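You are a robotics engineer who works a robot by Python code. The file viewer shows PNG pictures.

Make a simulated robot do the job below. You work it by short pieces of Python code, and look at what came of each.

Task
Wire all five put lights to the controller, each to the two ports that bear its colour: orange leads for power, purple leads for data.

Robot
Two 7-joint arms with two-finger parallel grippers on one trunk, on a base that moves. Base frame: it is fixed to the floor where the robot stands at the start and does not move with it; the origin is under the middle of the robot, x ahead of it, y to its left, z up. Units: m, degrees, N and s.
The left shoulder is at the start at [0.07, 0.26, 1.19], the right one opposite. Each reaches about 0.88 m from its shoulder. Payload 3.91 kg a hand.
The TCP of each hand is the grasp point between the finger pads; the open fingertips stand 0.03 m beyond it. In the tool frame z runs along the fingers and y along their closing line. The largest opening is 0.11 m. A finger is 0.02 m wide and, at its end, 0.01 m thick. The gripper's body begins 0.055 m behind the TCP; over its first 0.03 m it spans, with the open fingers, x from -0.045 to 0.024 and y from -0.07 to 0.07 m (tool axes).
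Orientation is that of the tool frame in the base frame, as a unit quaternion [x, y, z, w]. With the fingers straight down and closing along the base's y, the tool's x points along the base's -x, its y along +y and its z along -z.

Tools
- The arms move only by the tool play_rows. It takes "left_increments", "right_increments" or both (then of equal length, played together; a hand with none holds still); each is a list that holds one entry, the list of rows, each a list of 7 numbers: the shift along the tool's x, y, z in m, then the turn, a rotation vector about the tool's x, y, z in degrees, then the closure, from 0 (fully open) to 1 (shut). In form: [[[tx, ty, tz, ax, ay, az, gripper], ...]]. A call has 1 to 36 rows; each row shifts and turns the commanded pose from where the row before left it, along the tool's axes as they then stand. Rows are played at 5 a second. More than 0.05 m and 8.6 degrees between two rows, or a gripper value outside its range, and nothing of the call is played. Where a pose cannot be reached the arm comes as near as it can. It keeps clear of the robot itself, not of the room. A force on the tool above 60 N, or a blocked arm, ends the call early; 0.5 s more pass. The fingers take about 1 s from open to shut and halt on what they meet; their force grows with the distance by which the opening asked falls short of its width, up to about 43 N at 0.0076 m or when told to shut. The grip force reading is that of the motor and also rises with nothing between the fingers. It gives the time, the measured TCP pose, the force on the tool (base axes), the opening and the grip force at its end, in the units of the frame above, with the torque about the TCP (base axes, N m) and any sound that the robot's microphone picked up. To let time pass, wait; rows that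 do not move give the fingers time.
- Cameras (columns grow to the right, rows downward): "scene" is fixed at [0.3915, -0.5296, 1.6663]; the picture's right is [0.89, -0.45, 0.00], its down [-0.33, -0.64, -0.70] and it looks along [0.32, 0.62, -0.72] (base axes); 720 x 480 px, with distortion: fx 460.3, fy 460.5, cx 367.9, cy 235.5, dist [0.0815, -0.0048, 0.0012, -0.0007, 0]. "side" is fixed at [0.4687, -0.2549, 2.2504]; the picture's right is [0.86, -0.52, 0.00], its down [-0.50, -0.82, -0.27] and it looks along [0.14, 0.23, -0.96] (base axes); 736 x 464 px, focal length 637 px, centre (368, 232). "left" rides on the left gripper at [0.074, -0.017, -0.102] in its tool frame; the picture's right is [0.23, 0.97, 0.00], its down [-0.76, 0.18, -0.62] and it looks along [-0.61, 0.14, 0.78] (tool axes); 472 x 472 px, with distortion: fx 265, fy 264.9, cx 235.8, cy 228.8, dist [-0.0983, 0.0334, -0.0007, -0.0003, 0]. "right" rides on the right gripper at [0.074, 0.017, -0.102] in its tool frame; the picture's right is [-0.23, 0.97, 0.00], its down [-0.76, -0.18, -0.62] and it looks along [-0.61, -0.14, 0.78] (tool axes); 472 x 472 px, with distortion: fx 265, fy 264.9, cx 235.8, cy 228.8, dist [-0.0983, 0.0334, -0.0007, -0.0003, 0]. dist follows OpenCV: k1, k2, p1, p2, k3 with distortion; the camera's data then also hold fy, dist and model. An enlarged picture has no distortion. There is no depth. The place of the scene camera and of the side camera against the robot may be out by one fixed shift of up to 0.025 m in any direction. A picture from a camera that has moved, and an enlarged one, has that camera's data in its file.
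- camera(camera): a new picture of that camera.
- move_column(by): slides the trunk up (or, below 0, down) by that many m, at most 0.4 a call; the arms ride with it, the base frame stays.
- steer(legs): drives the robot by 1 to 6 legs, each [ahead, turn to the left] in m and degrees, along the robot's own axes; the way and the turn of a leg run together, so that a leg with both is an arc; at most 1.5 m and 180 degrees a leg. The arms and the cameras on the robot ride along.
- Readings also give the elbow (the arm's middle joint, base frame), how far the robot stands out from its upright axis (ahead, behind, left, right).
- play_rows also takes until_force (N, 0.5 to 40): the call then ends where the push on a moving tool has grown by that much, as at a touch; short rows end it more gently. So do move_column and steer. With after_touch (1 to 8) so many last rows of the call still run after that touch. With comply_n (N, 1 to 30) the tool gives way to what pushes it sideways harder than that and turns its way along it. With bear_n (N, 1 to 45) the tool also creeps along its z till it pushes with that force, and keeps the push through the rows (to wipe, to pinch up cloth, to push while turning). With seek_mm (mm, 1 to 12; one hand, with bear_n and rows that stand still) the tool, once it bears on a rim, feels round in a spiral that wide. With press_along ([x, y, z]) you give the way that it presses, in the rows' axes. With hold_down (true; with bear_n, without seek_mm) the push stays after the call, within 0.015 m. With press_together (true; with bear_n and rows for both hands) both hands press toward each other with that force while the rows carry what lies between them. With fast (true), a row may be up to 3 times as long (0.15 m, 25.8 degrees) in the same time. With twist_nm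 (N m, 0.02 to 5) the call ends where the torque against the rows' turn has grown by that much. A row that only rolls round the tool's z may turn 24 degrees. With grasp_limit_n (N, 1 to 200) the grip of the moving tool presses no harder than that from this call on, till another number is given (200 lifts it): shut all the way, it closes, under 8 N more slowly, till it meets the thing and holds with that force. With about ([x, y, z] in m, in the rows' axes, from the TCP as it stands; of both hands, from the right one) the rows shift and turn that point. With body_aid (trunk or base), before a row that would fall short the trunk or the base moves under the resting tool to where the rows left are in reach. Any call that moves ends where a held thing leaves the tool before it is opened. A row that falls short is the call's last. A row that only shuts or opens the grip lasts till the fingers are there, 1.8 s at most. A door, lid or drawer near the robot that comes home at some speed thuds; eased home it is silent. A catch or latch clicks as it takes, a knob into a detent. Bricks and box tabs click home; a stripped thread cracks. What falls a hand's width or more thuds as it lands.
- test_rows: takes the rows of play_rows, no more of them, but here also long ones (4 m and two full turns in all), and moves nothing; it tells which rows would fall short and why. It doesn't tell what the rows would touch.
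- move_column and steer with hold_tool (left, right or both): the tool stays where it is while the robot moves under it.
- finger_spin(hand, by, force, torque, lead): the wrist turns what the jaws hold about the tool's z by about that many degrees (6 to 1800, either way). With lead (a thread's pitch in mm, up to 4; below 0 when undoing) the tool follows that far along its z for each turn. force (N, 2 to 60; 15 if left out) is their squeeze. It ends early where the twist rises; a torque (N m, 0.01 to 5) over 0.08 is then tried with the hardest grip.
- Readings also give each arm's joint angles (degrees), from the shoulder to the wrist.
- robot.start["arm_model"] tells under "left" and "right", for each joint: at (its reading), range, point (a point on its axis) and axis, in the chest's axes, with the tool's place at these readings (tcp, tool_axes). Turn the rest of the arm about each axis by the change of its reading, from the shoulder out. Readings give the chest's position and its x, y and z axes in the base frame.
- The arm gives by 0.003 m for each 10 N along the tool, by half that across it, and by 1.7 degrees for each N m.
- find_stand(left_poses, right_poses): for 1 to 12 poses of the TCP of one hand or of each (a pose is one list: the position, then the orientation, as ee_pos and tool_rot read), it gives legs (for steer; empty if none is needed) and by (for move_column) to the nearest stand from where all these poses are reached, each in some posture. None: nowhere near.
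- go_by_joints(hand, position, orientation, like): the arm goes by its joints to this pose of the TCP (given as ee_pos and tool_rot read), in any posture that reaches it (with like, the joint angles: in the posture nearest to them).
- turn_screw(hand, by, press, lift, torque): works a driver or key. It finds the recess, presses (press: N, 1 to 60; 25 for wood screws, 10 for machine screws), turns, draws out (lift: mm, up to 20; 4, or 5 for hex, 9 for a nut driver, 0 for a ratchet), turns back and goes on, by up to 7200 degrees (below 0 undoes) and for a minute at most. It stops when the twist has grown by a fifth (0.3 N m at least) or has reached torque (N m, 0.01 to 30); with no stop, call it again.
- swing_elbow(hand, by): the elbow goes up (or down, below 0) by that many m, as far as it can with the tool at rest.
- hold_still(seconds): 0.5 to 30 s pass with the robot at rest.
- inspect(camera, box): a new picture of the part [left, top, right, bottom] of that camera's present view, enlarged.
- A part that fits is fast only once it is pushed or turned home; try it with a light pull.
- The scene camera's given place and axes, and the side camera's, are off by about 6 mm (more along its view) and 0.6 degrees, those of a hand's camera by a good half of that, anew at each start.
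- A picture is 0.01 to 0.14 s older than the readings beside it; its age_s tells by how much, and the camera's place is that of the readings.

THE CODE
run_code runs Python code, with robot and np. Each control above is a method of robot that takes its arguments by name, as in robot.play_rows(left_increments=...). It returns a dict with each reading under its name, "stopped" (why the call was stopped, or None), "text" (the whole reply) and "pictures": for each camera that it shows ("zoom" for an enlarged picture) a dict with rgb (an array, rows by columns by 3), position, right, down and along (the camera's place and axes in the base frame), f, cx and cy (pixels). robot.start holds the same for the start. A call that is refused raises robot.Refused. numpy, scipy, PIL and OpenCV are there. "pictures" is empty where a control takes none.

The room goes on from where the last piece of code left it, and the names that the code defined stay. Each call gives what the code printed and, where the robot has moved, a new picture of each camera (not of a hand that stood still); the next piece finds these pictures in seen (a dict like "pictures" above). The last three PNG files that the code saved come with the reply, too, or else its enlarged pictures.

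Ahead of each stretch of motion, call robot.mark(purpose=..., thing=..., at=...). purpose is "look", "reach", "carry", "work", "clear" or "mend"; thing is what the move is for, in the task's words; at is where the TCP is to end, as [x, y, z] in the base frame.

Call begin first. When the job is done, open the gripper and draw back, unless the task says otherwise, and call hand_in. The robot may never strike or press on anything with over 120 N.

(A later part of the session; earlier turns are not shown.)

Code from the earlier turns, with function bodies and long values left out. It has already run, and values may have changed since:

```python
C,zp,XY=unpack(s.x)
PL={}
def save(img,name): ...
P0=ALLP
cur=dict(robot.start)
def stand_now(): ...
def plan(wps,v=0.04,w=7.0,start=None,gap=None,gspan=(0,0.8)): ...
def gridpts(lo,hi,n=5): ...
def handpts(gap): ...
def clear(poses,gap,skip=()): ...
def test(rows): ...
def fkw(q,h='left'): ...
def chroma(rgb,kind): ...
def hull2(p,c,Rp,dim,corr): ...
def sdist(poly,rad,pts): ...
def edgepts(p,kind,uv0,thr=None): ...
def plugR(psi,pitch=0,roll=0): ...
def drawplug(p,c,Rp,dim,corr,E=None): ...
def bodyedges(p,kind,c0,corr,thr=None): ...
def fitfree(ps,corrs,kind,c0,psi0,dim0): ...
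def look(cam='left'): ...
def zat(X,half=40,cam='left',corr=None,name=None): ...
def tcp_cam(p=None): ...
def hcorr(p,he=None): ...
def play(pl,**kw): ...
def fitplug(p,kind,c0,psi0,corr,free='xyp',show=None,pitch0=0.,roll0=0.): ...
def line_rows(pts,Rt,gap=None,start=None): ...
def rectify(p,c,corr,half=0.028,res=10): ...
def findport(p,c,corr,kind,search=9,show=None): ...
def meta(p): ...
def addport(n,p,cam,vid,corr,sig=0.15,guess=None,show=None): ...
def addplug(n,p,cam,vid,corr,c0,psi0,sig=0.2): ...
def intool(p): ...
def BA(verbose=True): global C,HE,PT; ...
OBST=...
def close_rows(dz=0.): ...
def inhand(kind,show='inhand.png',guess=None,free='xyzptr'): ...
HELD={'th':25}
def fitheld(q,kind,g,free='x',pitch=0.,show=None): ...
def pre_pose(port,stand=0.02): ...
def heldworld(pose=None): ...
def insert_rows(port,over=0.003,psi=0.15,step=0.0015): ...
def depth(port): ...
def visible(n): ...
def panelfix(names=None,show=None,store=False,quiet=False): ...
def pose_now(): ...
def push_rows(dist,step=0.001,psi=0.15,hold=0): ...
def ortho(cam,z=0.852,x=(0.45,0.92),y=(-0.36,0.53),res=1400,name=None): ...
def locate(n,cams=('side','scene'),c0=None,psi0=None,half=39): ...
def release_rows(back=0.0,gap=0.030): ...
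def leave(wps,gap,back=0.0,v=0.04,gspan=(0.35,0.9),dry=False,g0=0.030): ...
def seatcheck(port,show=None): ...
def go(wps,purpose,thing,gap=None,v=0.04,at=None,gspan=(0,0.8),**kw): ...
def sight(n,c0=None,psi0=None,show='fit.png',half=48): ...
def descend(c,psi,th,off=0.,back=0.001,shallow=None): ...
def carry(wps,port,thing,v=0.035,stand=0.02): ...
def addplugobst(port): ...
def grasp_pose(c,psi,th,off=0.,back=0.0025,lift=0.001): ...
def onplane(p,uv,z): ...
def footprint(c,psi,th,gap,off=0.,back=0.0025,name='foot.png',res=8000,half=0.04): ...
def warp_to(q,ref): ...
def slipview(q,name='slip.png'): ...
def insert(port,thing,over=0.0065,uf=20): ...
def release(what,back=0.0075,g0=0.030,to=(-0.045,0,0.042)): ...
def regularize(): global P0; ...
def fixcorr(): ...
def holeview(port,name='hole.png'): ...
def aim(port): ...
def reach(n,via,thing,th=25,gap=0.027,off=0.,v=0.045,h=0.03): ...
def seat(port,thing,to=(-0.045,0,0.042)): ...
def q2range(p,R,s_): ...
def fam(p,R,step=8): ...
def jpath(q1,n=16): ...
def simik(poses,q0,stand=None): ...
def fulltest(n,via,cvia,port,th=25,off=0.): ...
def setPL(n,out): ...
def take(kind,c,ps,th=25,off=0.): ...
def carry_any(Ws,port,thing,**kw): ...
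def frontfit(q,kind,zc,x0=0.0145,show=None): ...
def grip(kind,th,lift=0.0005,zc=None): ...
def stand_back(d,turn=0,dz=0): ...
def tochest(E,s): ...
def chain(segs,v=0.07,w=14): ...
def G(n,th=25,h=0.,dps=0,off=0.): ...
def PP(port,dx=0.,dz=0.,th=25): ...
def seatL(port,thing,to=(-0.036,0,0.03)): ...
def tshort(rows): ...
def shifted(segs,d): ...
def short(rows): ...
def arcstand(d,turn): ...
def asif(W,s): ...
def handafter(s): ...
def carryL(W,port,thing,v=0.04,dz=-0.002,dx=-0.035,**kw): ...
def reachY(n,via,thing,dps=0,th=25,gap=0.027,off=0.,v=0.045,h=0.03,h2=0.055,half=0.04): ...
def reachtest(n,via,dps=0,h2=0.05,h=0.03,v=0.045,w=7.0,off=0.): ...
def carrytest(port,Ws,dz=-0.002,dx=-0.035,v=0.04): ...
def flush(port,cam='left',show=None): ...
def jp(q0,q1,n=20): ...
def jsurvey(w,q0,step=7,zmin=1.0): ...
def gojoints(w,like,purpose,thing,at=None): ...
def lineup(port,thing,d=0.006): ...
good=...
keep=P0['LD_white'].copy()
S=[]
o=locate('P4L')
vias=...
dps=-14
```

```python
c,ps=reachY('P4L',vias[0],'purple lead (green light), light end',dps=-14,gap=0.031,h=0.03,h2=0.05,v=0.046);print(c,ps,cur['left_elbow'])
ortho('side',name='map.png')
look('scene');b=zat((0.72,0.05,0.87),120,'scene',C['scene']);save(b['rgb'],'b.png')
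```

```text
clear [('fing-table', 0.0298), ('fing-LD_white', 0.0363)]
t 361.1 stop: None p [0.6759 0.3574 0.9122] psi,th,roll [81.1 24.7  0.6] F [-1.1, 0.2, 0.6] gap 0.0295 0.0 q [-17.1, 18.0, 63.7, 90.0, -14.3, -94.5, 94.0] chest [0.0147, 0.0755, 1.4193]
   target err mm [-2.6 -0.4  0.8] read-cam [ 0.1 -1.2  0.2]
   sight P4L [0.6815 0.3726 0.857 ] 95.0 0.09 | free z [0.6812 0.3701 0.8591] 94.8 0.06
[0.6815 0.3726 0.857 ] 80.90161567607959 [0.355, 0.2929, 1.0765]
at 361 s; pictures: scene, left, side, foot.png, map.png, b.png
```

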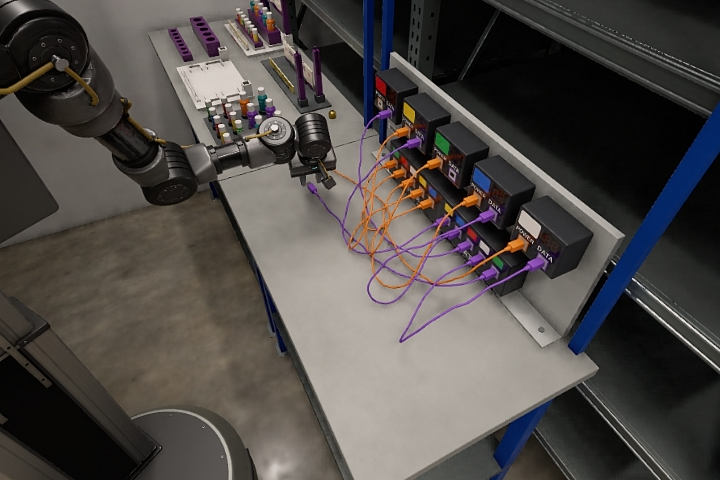

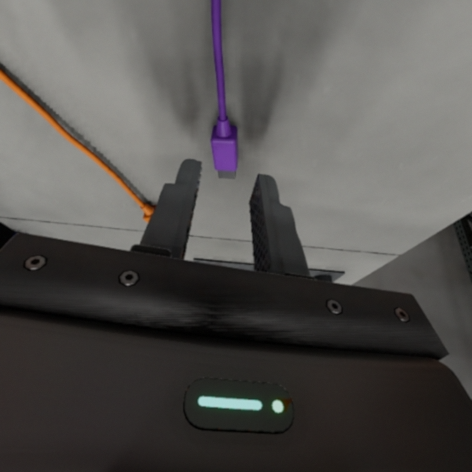

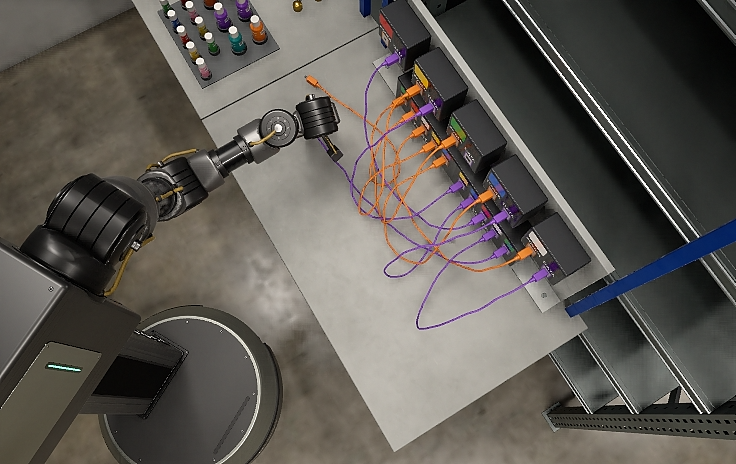

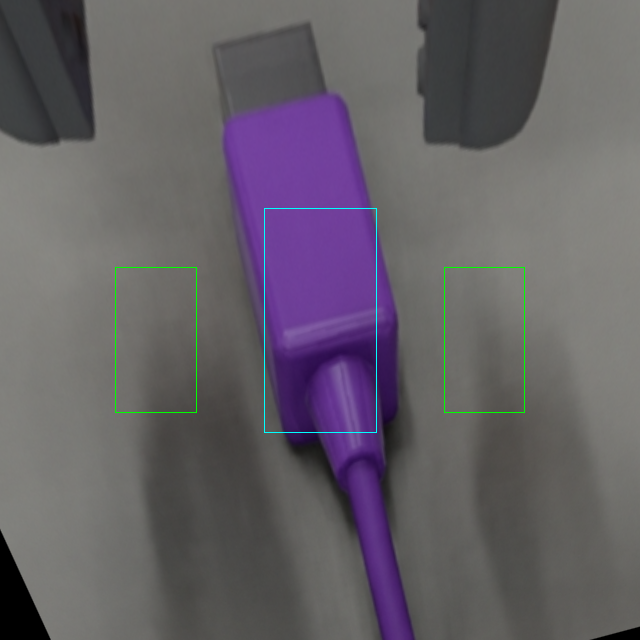

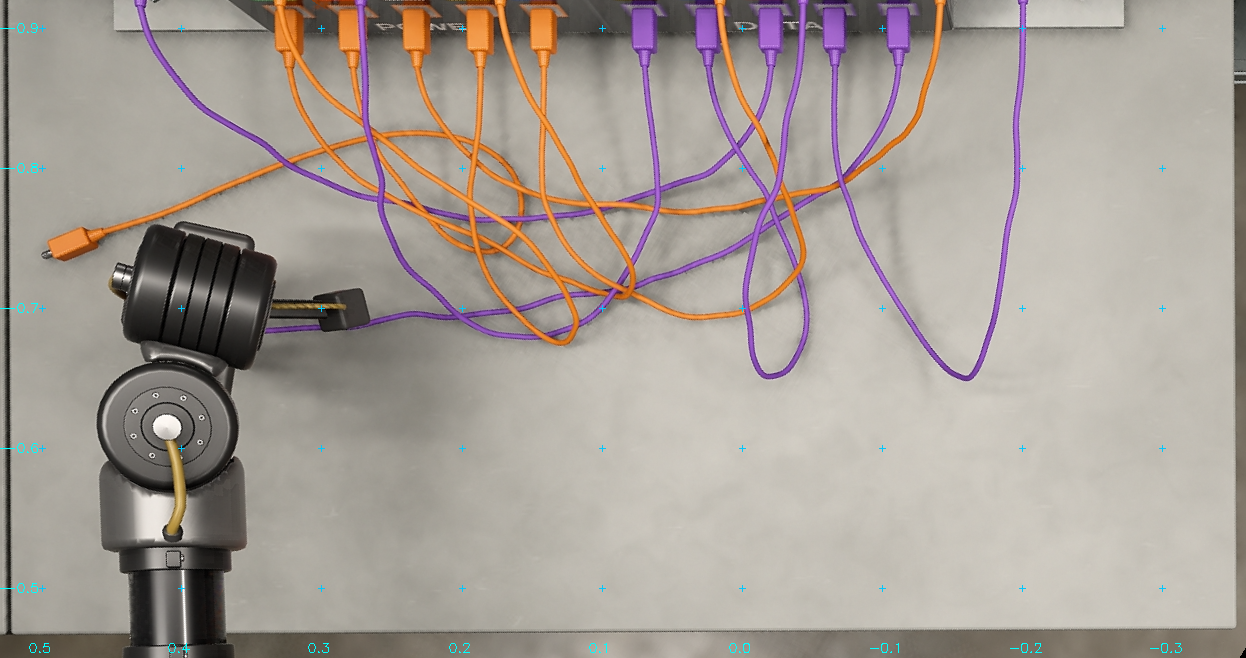

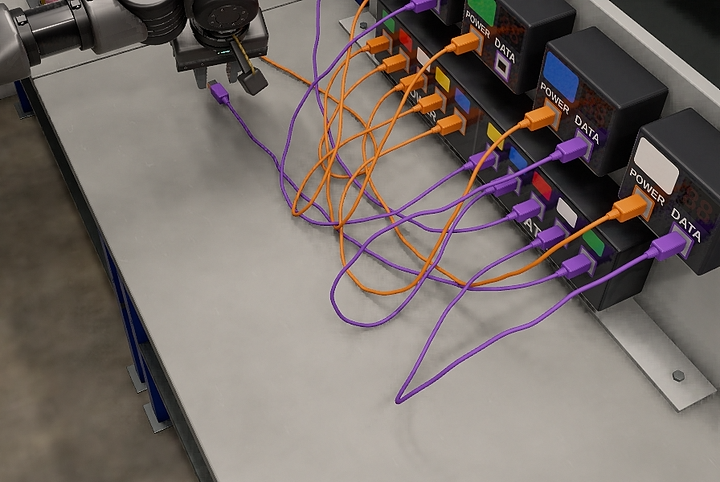

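```python
take('P',c,ps)
p,_=pose_now();W0=(p[0]-0.005,p[1]-0.003,0.905,80,25)
Ws=[[W0,(0.60,0.31,0.905,78,25),(0.50,0.17,0.91,60,25),(0.53,0.05,0.95,30,25),(0.68,0.06,1.06,0,25)],
    [W0,(0.60,0.31,0.905,70,25),(0.51,0.17,0.91,40,25),(0.54,0.05,0.95,10,25),(0.68,0.06,1.05,0,25)],
    [W0,(0.61,0.31,0.905,75,25),(0.52,0.18,0.91,60,25),(0.54,0.05,0.95,30,25),(0.68,0.06,1.04,0,25)]]
good=carrytest('LD_green',Ws,v=0.042)
for W in good:
    pl=plan(W+[PP('LD_green',-0.07),PP('LD_green',-0.03)],v=0.042);print([round(float(np.linalg.norm(heldworld(q_)[0]-heldworld(q_)[1][:,0]*0.052-[0.849,-0.119,0.925])),3) for q_ in pl[1]])
```

```text
t 364.2 stop: stopped in row 13 (left hand): the force on the tool changed by as much as was asked; the commanded pose now lies on the row's line, as far along as the tool got p [0.6791 0.3595 0.8816] psi,th,roll [81.  25.2 -0.1] F [-0.6, 1.0, 1.8] gap 0.0295 0.1 q [-18.1, 19.0, 59.7, 84.4, -12.2, -88.5, 96.3] chest [0.0146, 0.0757, 1.4193]
   target err mm [-0.3  0.4  3.8] read-cam [-0.6 -0.4  0.2]
   height over plan mm 0.1
t 365.3 stop: None p [0.6786 0.3599 0.882 ] psi,th,roll [81.  25.1 -0. ] F [-0.7, -0.2, 0.1] gap 0.0136 42.7 q [-18.2, 18.8, 59.9, 84.6, -12.3, -88.6, 96.1] chest [0.0148, 0.0757, 1.4193]
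   in hand [ 0.0134  0.     -0.0246] [0.08 0.23] front 0.0131 0.0001 gap 0.0136
20 4 4 OK
20 4 4 OK
19 4 4 OK
[0.497, 0.491, 0.483, 0.472, 0.463, 0.453, 0.44, 0.424, 0.405, 0.385, 0.364, 0.341, 0.318, 0.298, 0.28, 0.263, 0.246, 0.232, 0.224, 0.222]
[0.497, 0.492, 0.484, 0.473, 0.463, 0.454, 0.443, 0.43, 0.414, 0.395, 0.371, 0.341, 0.315, 0.294, 0.276, 0.259, 0.243, 0.231, 0.224, 0.222]
[0.496, 0.487, 0.476, 0.464, 0.452, 0.439, 0.421, 0.402, 0.382, 0.361, 0.34, 0.317, 0.296, 0.275, 0.258, 0.242, 0.23, 0.224, 0.222]
at 366 s; pictures: scene, left, side, inhand.png
```

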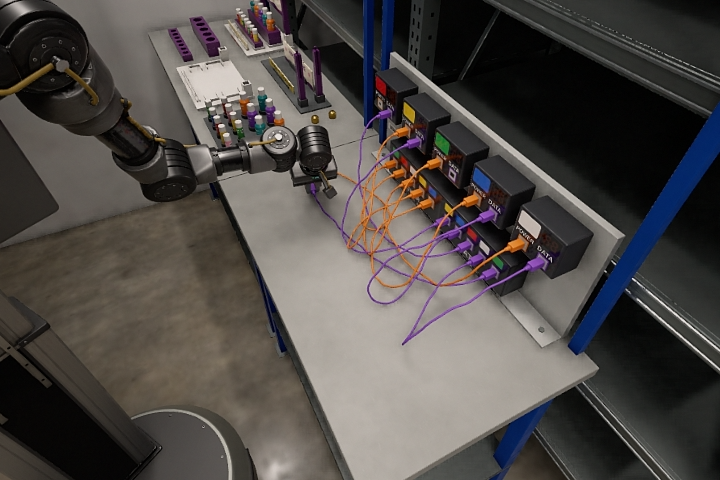

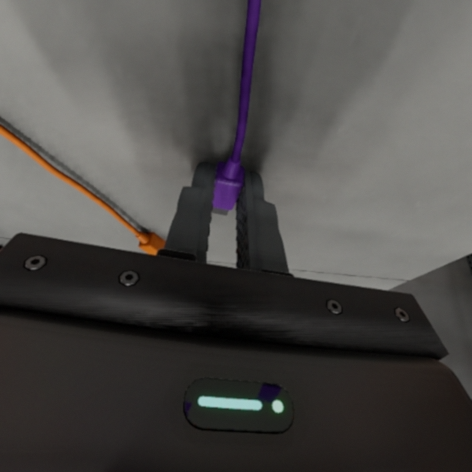

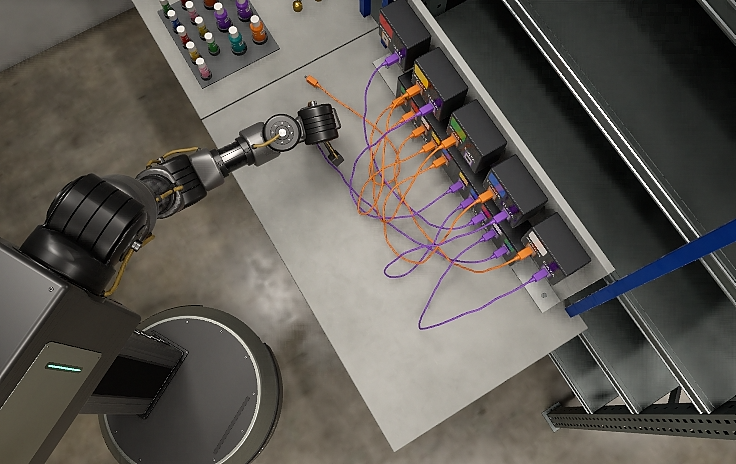

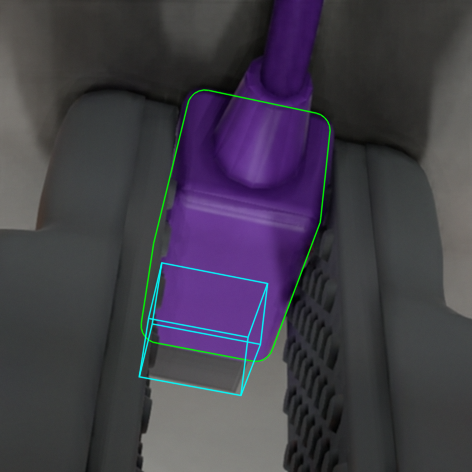

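```python
W=[W0,(0.60,0.31,0.905,70,25),(0.51,0.17,0.91,40,25),(0.54,0.05,0.95,10,25),(0.68,0.06,1.055,0,25)]
assert carrytest('LD_green',[W],v=0.042)
r=carryL(W,'LD_green','purple lead (green light), light end',v=0.042);print(cur['left_elbow'])
ortho('scene',name='map.png')
```

```text
20 4 4 OK
   rows 20 [('fing-LP_green', 0.0254), ('fing-lights', 0.036), ('box-lights', 0.0508)]
t 370.0 stop: None p [0.8273 0.0593 1.0735] psi,th,roll [-0.1 25.2  0.1] F [-0.5, 1.2, -0.4] gap 0.0135 42.6 q [16.9, 22.9, 47.9, 95.7, -12.3, -99.2, 20.8] chest [0.0148, 0.0757, 1.4194]
   target err mm [-2.5 -2.5 -0.7] read-cam [-0.2  0.1 -0.3]
   refit (array([ 0.0138,  0.    , -0.0246]), np.float64(0.0), array([0.04, 0.06])) (np.float64(0.013488269457110229), np.float64(4.451120804481293e-05)) held [ 0.0134  0.     -0.0246]
   fix ['LD_green', 'LP_blue', 'LD_blue', 'LD_yellow', 'CD_yellow', 'CD_blue'] dTCP mm [-0.16 -0.44 -0.89] rot [ 0.01 -0.2   0.1 ] res [ 0.2 -0.1 -1.9 -0.7  0.2  0.4  0.1 -0.4  1.2  1.   1.1  1.1]
   tip - port mm [-22.23  -3.04  -0.95] F [-0.5, 1.2, -0.4] T [-0.01, 0.01, -0.02]
[0.4813, 0.1224, 1.1027]
at 370 s; pictures: scene, left, side, slip.png, map.png
```

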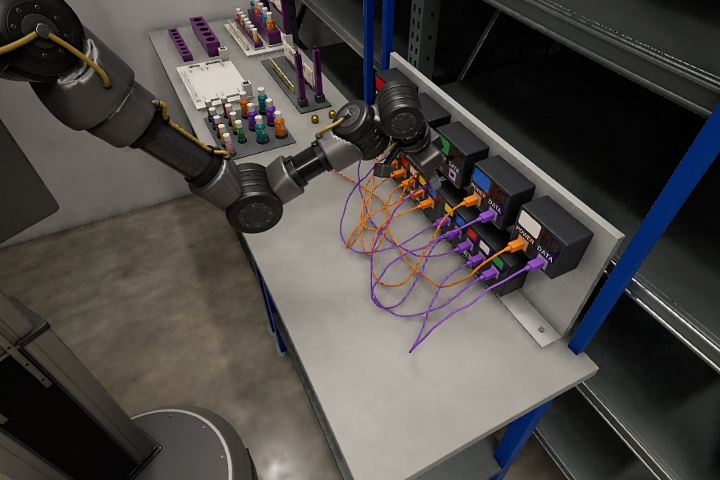

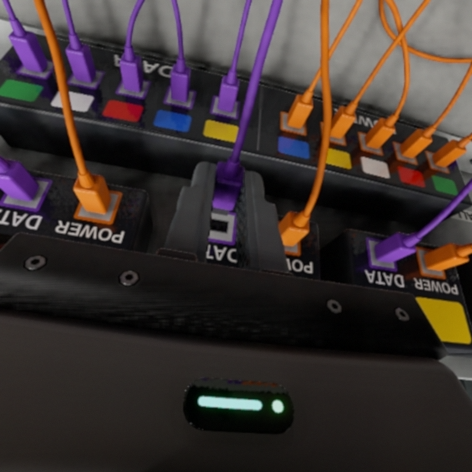

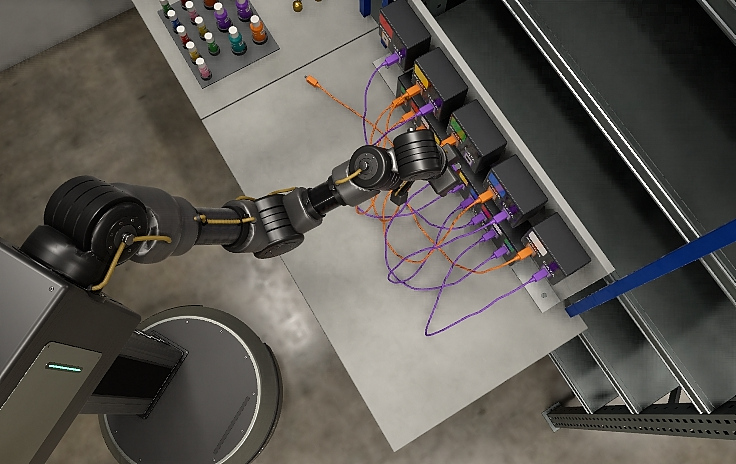

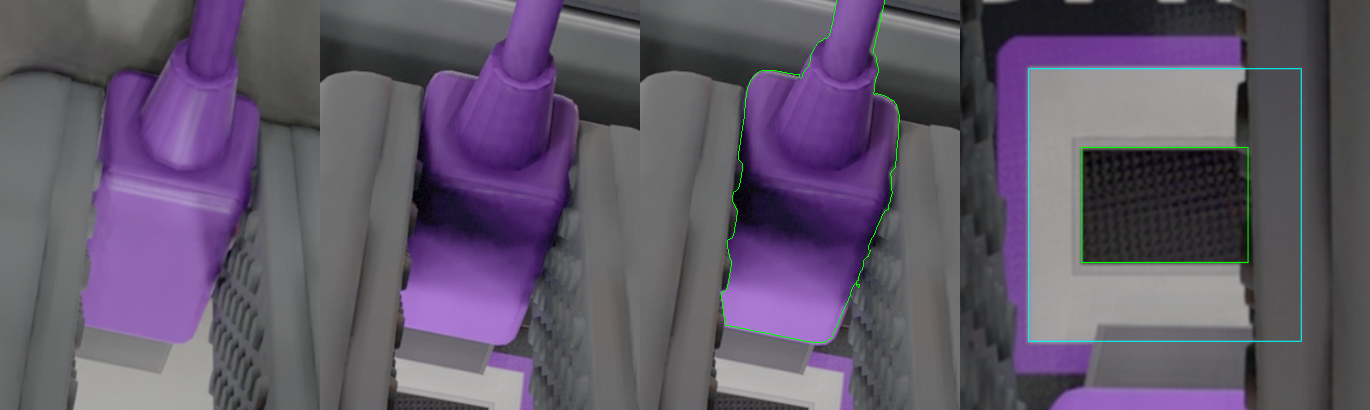

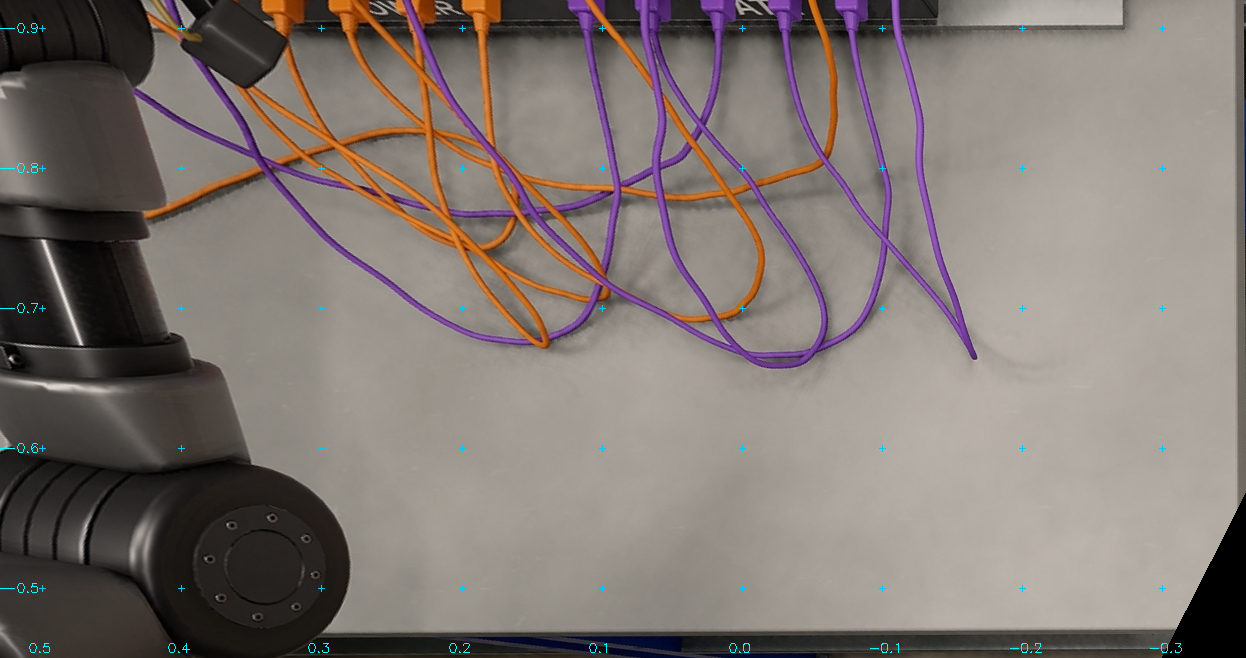

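```python
HELD['c'][0]=0.0136
lineup('LD_green','purple lead (green light), light end',d=0.008)
e=heldworld()[0]-P0['LD_green'];assert abs(e[1])<0.002 and abs(e[2])<0.002 and e[0]<-0.003
seatL('LD_green','purple lead (green light), light end')
S=[];panelfix();flush('LD_green',show=S);flush('LP_blue',show=S);flush('LD_yellow',show=S);save(np.hstack(S),'seat.png')
ortho('side',name='map.png')
```

```text
t 371.0 stop: None p [0.8421 0.0623 1.0752] psi,th,roll [-0.  24.5 -0.2] F [0.3, -0.1, -0.3] gap 0.0135 43.2 q [18.6, 24.6, 48.5, 92.2, -12.3, -98.6, 19.7] chest [0.0149, 0.0757, 1.4194]
   target err mm [0.5 0.2 1.2] read-cam [-1.2 -0.5 -0. ]
   fix ['LP_blue', 'LD_yellow', 'CD_yellow', 'CD_blue', 'LP_yellow'] dTCP mm [-1.44 -0.16 -0.41] rot [ 0.11 -0.22 -0.  ] res [-0.7 -0.2  0.3 -0.2  1.6  1.   1.2  1.  -0.2 -0.1]
   tip - port mm [-7.74  0.64  0.52] F [0.3, -0.1, -0.3] T [0.0, -0.03, 0.01]
t 373.9 stop: None p [0.8613 0.0629 1.0753] psi,th,roll [ 0.2 24.  -0. ] F [-14.8, -0.7, -2.7] gap 0.0135 42.7 q [20.6, 27.4, 47.3, 86.1, -12.0, -96.5, 19.9] chest [0.011, 0.0749, 1.4187]
   | heard: snap
   target err mm [-6.3  0.8  1.3] read-cam [ 0.2 -0.3  0.1]
   tip - port mm [11.51  0.41 -0.23] F [-14.8, -0.7, -2.7] T [-0.03, 0.44, 0.01]
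t 376.0 stop: None p [0.8232 0.0627 1.1041] psi,th,roll [ 0.1 25.2 -0. ] F [0.4, 0.0, -0.3] gap 0.0269 0.1 q [18.9, 23.6, 48.7, 99.3, -12.0, -104.6, 19.0] chest [0.0139, 0.0752, 1.4181]
   target err mm [-0.3  0.6 -0.5] read-cam [-0.5  0.1  0.4]
   fix ['LD_green', 'LP_blue', 'LD_blue', 'LD_yellow', 'LP_yellow', 'CD_yellow'] dTCP mm [-0.85  0.24  0.63] rot [ 0.12 -0.1   0.03] res [ 0.4 -0.1 -1.4 -0.3  0.3  0.1  0.3  0.1 -0.2 -0.2  1.2  1.8]
at 376 s; pictures: scene, left, side, slip.png, seat.png, map.png
```

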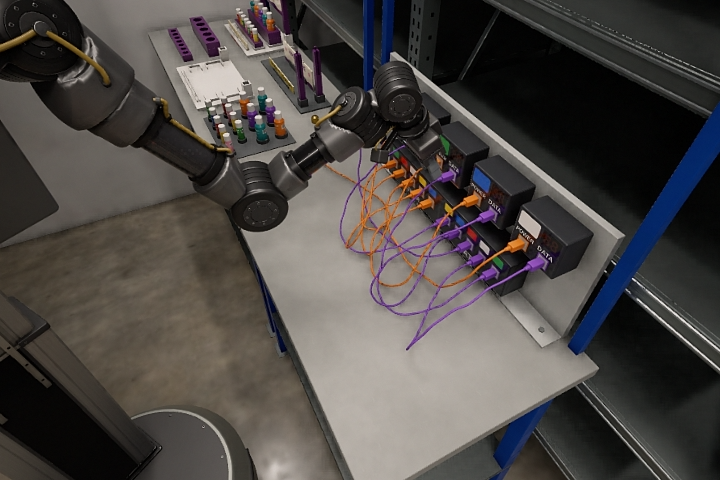

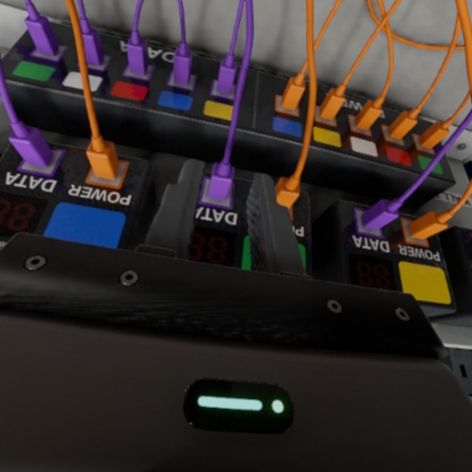

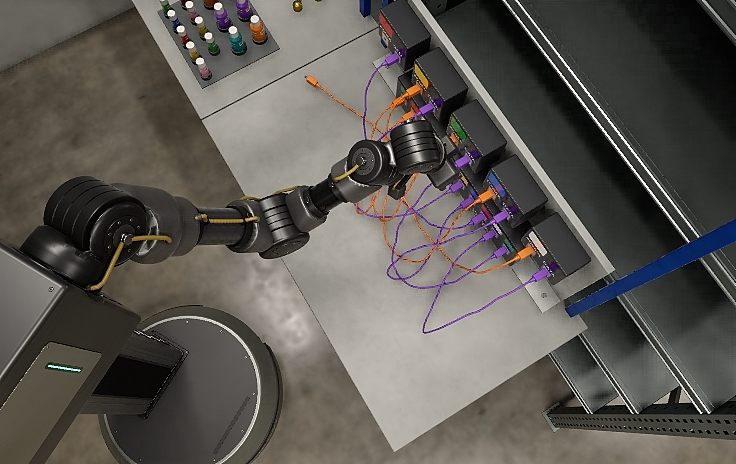

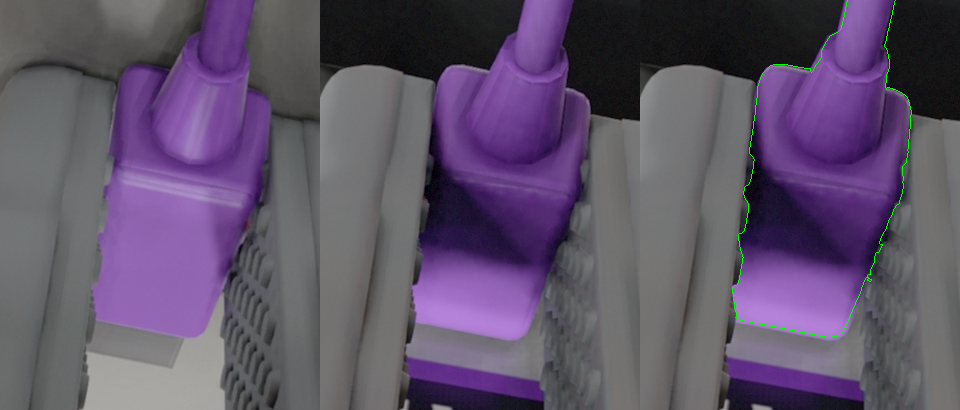

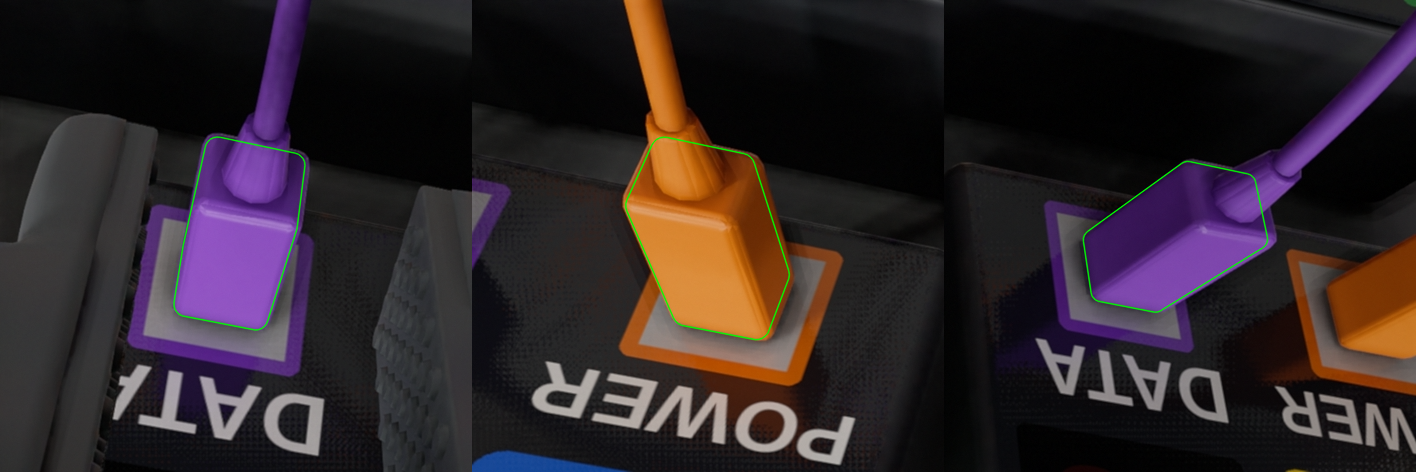

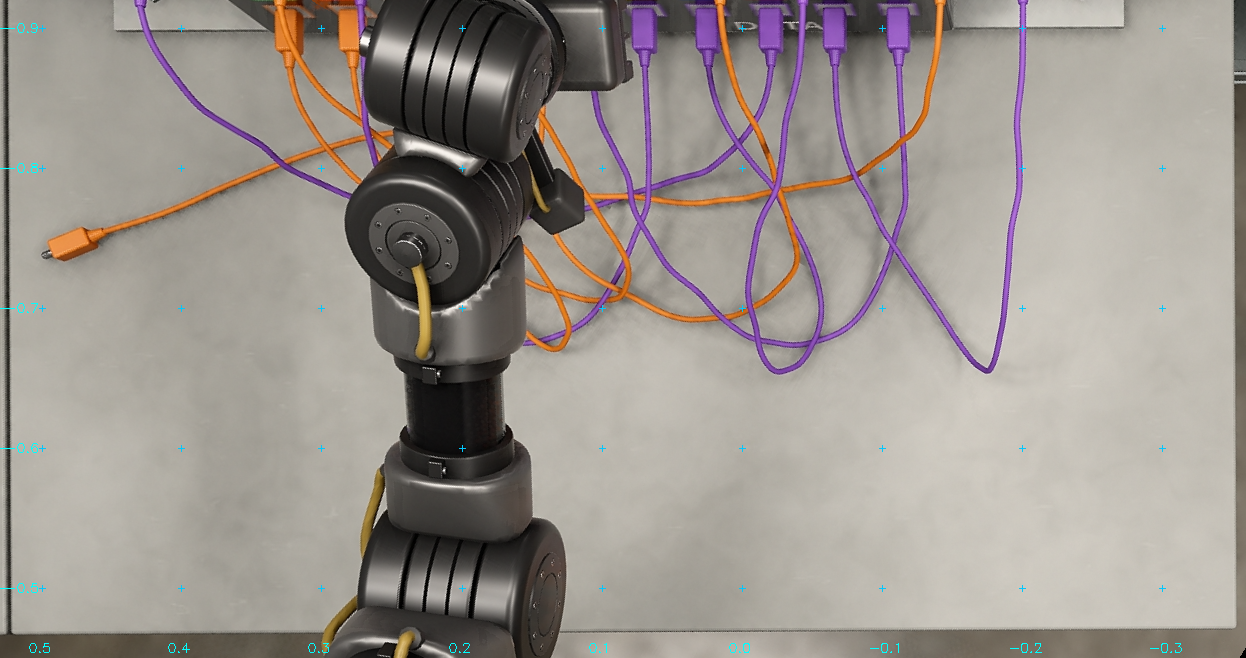

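```python
o=locate('O5L');setPL('O5L',o);print(PL['O5L'])
OBST['P5strand']=((0.79,0.30,0.90),(0.83,0.34,1.03))
vias=[[(0.76,0.09,1.10,0,25),(0.69,0.28,1.03,25,25),(0.715,0.45,0.97,75,25)],[(0.765,0.11,1.10,0,25),(0.70,0.30,1.04,15,25),(0.72,0.46,0.96,65,25)]]
for via in vias:
    print(via[1:],reachtest('O5L',via,-19,h2=0.045));pl=plan(via+[G('O5L',25,0.045,-19),G('O5L',25,0,-19)],v=0.045);print(clear(pl[1],0.034,skip=('table',)))
    rows,poses,ends=chain([via+[G('O5L',25,0.04,-19),G('O5L',25,0,-19)],[G('O5L',25,0.05,-19),(0.75,0.44,1.0,50,25),(0.775,0.39,1.06,10,25),PP('LP_red',-0.045,-0.002),PP('LP_red',0.005)],[PP('LP_red',-0.04,0.03)]],v=0.06,w=10);print(ends,short(rows))
```

```text
O5L side [0.7447 0.4759 0.857 ] 112.1 0.07
   O5L scene [0.8167 0.6699 0.857 ] 130.2 0.46
(array([0.7447, 0.4759, 0.857 ]), 112.09646631689596)
[(0.69, 0.28, 1.03, 25, 25), (0.715, 0.45, 0.97, 75, 25)] (17, "row 2 (row 2: the arm would meet the robot's body; short by 0.019 m and 1.0 degrees")
[('cam-P5strand', 0.0004), ('wrist-P5strand', 0.0057), ('fing-LD_green', 0.0344), ('fing-LP_green', 0.0347)]
[13, 25, 28] row 2, 3, 28 (row 2: the arm would meet the robot's body; short by 0.02 m and 1.0 degrees
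[(0.7, 0.3, 1.04, 15, 25), (0.72, 0.46, 0.96, 65, 25)] (18, "row 2, 3, 4 (row 2: the arm would meet the robot's body; short by 0.033 m and 1.0 degrees")
[('cam-P5strand', 0.0004), ('wrist-P5strand', 0.0057), ('fing-LD_green', 0.0323), ('fing-LP_green', 0.0325)]
[14, 26, 29] row 2, 3, 4, 5, 29 (row 2: the arm would meet the robot's body; short by 0.038 m and 1.0 degrees
at 376 s; pictures: scene, side, 1561_zoom.png, 1563_zoom.png
```

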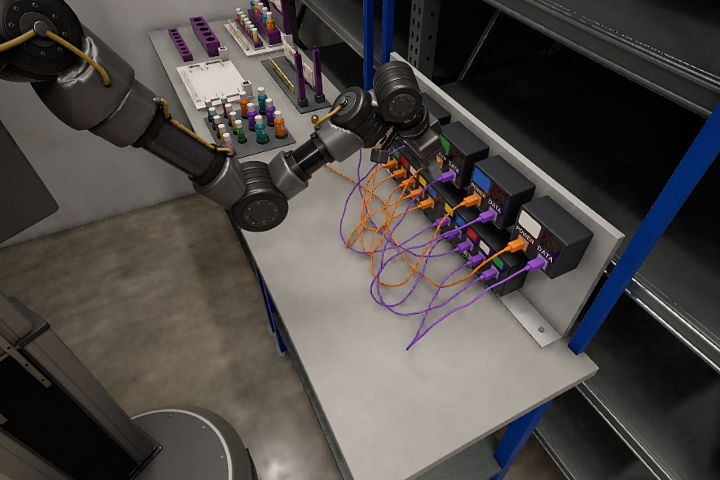

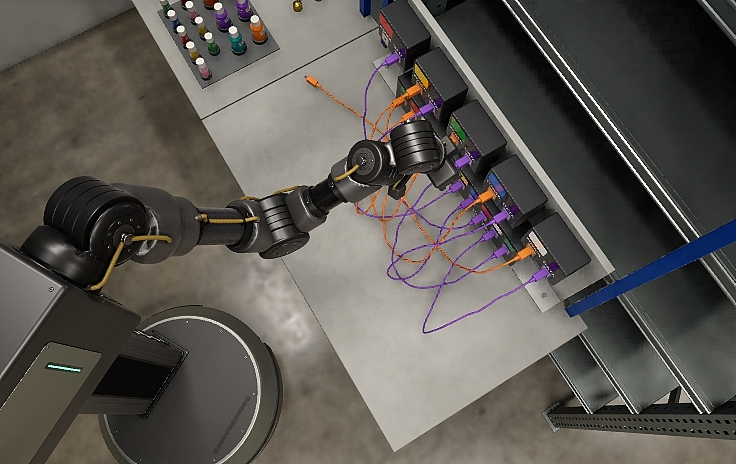

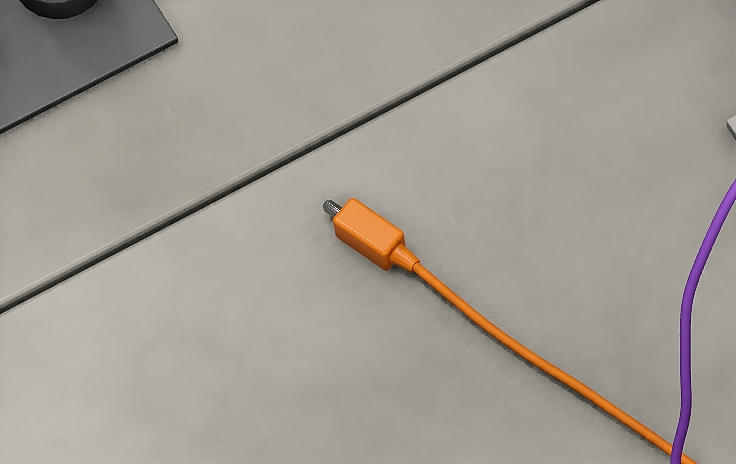

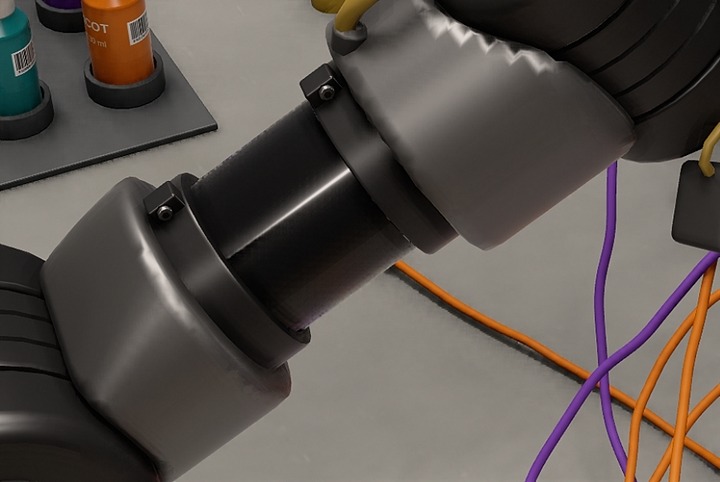

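```python
del OBST['P5strand']
K=np.array([(0.776,0.272,0.877),(0.795,0.305,0.917),(0.817,0.334,0.977),(0.828,0.336,1.025),(0.848,0.332,1.05)]);ST=np.concatenate([np.linspace(K[i],K[i+1],12) for i in range(4)])
def strand(poses,gap):
    H=handpts(gap);out={}
    for p,R in poses:
        for hn,P in list(H.items())+[('wrist',np.array([[0,0,-0.19]]))]:
            d=np.linalg.norm((P@R.T+p)[:,None]-ST[None],axis=2).min()-(0.056 if hn=='wrist' else 0);out[hn]=round(min(out.get(hn,9),d),3)
    return out
vias=[[(0.78,0.07,1.085,8,25),(0.69,0.22,1.01,30,25),(0.71,0.45,0.97,75,25)],[(0.78,0.07,1.09,15,25),(0.69,0.24,1.02,35,25),(0.71,0.45,0.97,75,25)],[(0.78,0.075,1.08,0,25),(0.69,0.2,1.0,15,25),(0.71,0.45,0.97,70,25)]]
for via in vias:
    print(via[:2],reachtest('O5L',via,-19,h2=0.045));pl=plan(via+[G('O5L',25,0.045,-19),G('O5L',25,0,-19)],v=0.045);print(strand(pl[1],0.034),[p.round(3) for p,_ in pl[1][:6]])
    rows,poses,ends=chain([via+[G('O5L',25,0.04,-19),G('O5L',25,0,-19)],[G('O5L',25,0.05,-19),(0.75,0.44,1.0,50,25),(0.78,0.39,1.05,10,25),PP('LP_red',-0.045,-0.002),PP('LP_red',0.005)],[PP('LP_red',-0.03,0.028)]],v=0.06,w=10);print(ends,short(rows))
```

```text
[(0.78, 0.07, 1.085, 8, 25), (0.69, 0.22, 1.01, 30, 25)] (16, 'OK')
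{'rail': np.float64(0.063), 'box': np.float64(0.1), 'cam': np.float64(0.018), 'fing': np.float64(0.077), 'wrist': np.float64(0.038)} [array([0.803, 0.07 , 1.094]), array([0.772, 0.094, 1.076]), array([0.747, 0.126, 1.057]), array([0.726, 0.161, 1.04 ]), array([0.711, 0.199, 1.025]), array([0.702, 0.238, 1.012])]
[12, 24, 27] OK
[(0.78, 0.07, 1.09, 15, 25), (0.69, 0.24, 1.02, 35, 25)] (16, 'OK')
{'rail': np.float64(0.063), 'box': np.float64(0.105), 'cam': np.float64(0.018), 'fing': np.float64(0.079), 'wrist': np.float64(0.038)} [array([0.812, 0.066, 1.1  ]), array([0.789, 0.08 , 1.09 ]), array([0.764, 0.107, 1.076]), array([0.742, 0.143, 1.06 ]), array([0.723, 0.18 , 1.045]), array([0.709, 0.22 , 1.031])]
[12, 24, 27] OK
[(0.78, 0.075, 1.08, 0, 25), (0.69, 0.2, 1.0, 15, 25)] (17, 'OK')
{'rail': np.float64(0.062), 'box': np.float64(0.098), 'cam': np.float64(0.018), 'fing': np.float64(0.073), 'wrist': np.float64(0.038)} [array([0.804, 0.071, 1.093]), array([0.774, 0.093, 1.072]), array([0.748, 0.12 , 1.051]), array([0.726, 0.152, 1.032]), array([0.71 , 0.188, 1.015]), array([0.702, 0.225, 1.004])]
[13, 25, 28] OK
at 376 s; pictures: scene, side
```

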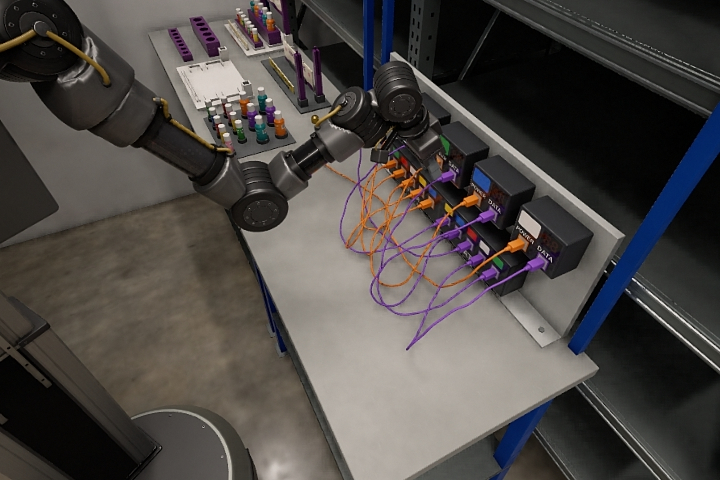

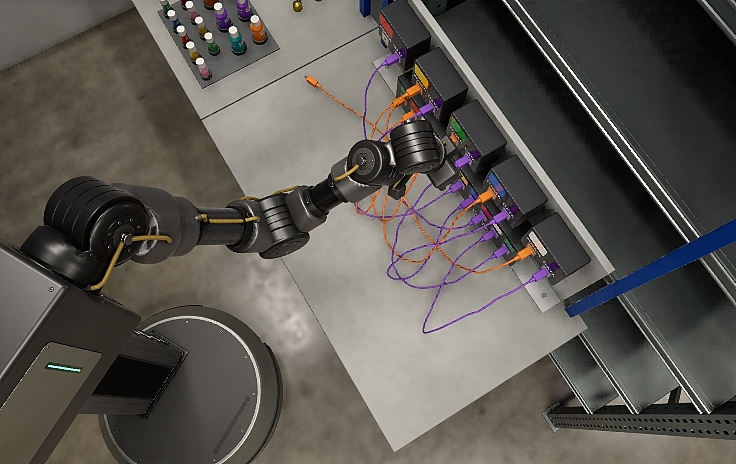

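```python
c,ps=reachY('O5L',vias[1],'orange lead (red light), light end',dps=-19,gap=0.034,h=0.03,h2=0.045);print(c,ps,cur['left_elbow'])
ortho('side',name='map.png')
```

```text
clear [('fing-LD_green', 0.0261), ('fing-LP_green', 0.0294)]
t 379.7 stop: None p [0.7448 0.4623 0.9113] psi,th,roll [93.3 25.1  0.4] F [0.0, 0.2, -0.1] gap 0.0326 0.0 q [-11.2, 33.8, 66.6, 58.4, 16.0, -83.8, 69.3] chest [0.0139, 0.0755, 1.4181]
   target err mm [-0.8  1.6 -0.1] read-cam [-0.1 -0.3 -0.1]
   sight O5L [0.7436 0.4768 0.857 ] 111.7 0.11 | free z [0.7439 0.4756 0.858 ] 111.1 0.08
[0.7436 0.4768 0.857 ] 92.3891360798439 [0.453, 0.2945, 1.1216]
at 380 s; pictures: scene, left, side, foot.png, map.png
```

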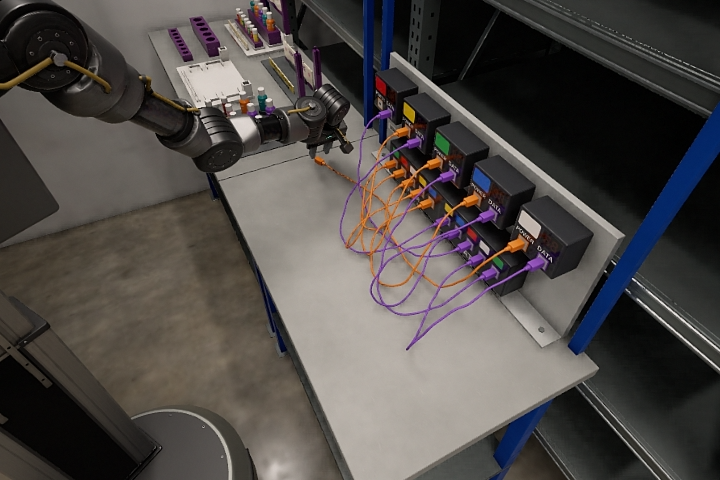

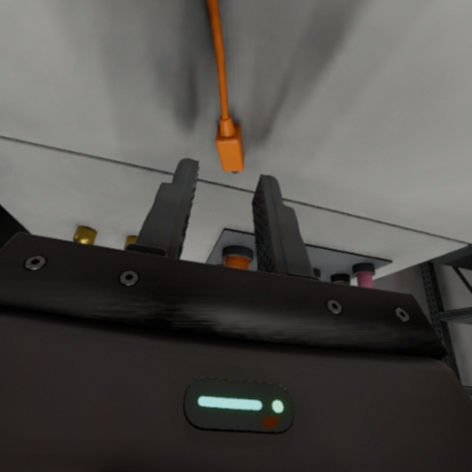

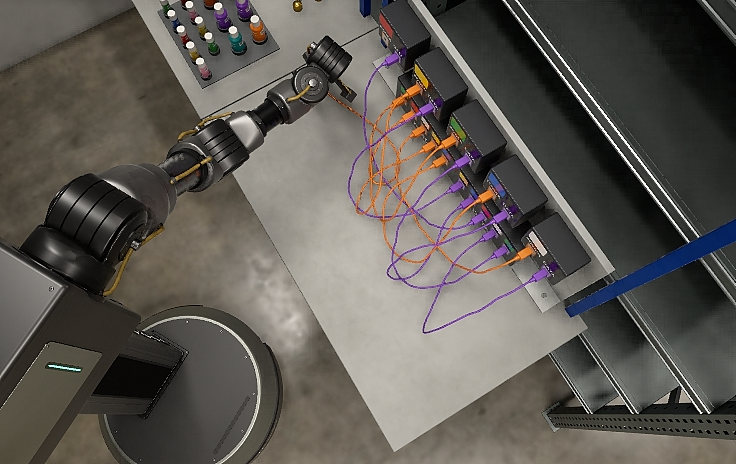

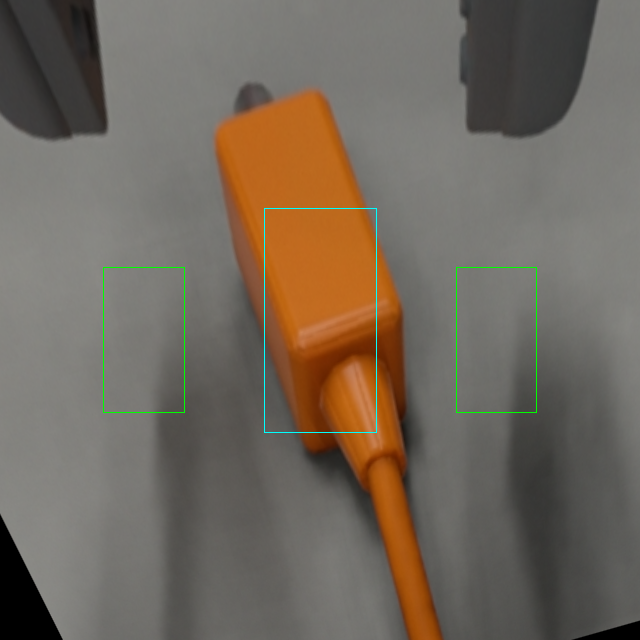

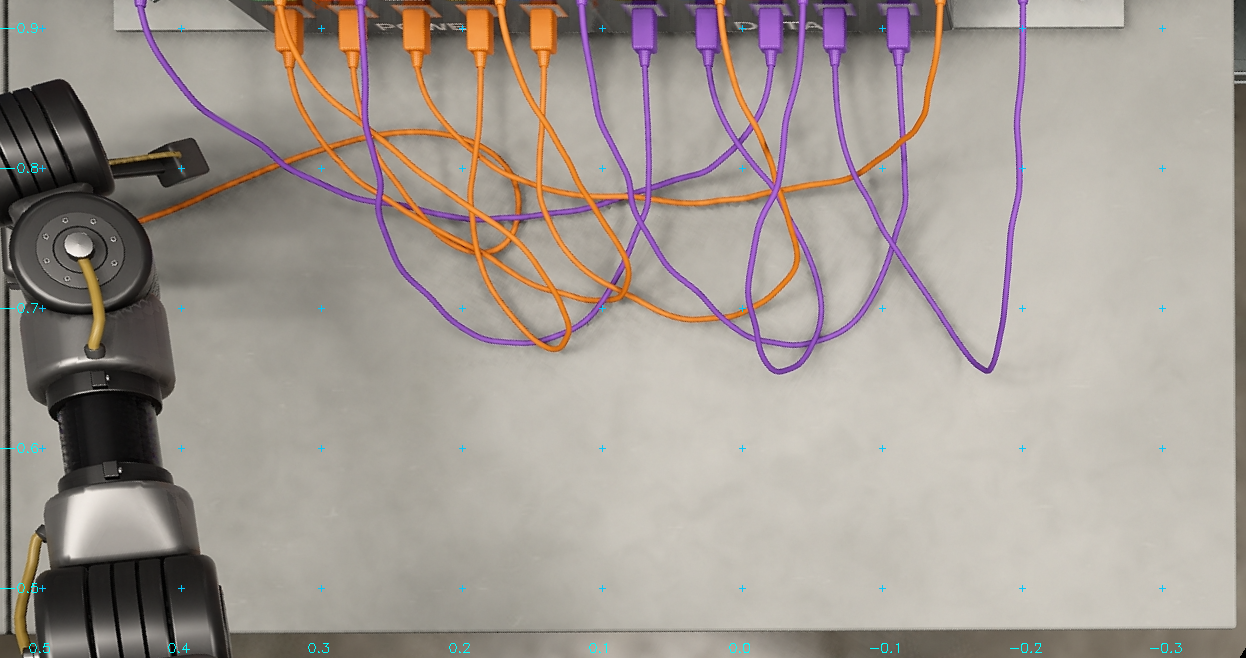

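```python
take('O',c,ps+0.5)
p,_=pose_now();W0=(p[0]-0.003,p[1],0.925,82,25)
Ws=[[W0,(0.745,0.44,0.99,45,25),(0.78,0.395,1.05,8,25)],[W0,(0.745,0.44,0.98,30,25),(0.785,0.395,1.04,0,25)]]
good=carrytest('LP_red',Ws,dx=-0.022,dz=-0.004)
for W in good: print(strand(plan(W+[PP('LP_red',-0.05),PP('LP_red',0)],v=0.04)[1],0.014))
```

```text
t 382.5 stop: stopped in row 11 (left hand): the force on the tool changed by as much as was asked; the commanded pose now lies on the row's line, as far along as the tool got p [0.7456 0.4611 0.8818] psi,th,roll [92.8 24.9 -0. ] F [0.1, -0.3, 0.4] gap 0.0325 0.2 q [-9.2, 33.9, 66.7, 52.1, 15.3, -77.5, 69.5] chest [0.014, 0.0753, 1.418]
   target err mm [ 1.3 -2.   4.1] read-cam [-0.  -1.   0.7]
   height over plan mm 0.4
t 383.9 stop: None p [0.7453 0.4606 0.8809] psi,th,roll [92.8 24.9 -0.1] F [0.1, 0.7, 0.8] gap 0.0127 38.5 q [-9.2, 33.8, 66.5, 52.3, 15.4, -77.6, 69.5] chest [0.0139, 0.0753, 1.4181]
   outline fit [ 0.0141  0.     -0.0246] dropped for the front edge
   in hand [ 0.0161  0.     -0.0246] [ 0.92 -0.01] front 0.0154 0.0 gap 0.0127
15 4 4 OK
16 4 4 OK
{'rail': np.float64(0.058), 'box': np.float64(0.091), 'cam': np.float64(0.029), 'fing': np.float64(0.031), 'wrist': np.float64(0.049)}
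{'rail': np.float64(0.058), 'box': np.float64(0.086), 'cam': np.float64(0.029), 'fing': np.float64(0.031), 'wrist': np.float64(0.048)}
at 384 s; pictures: scene, left, side, inhand.png
```

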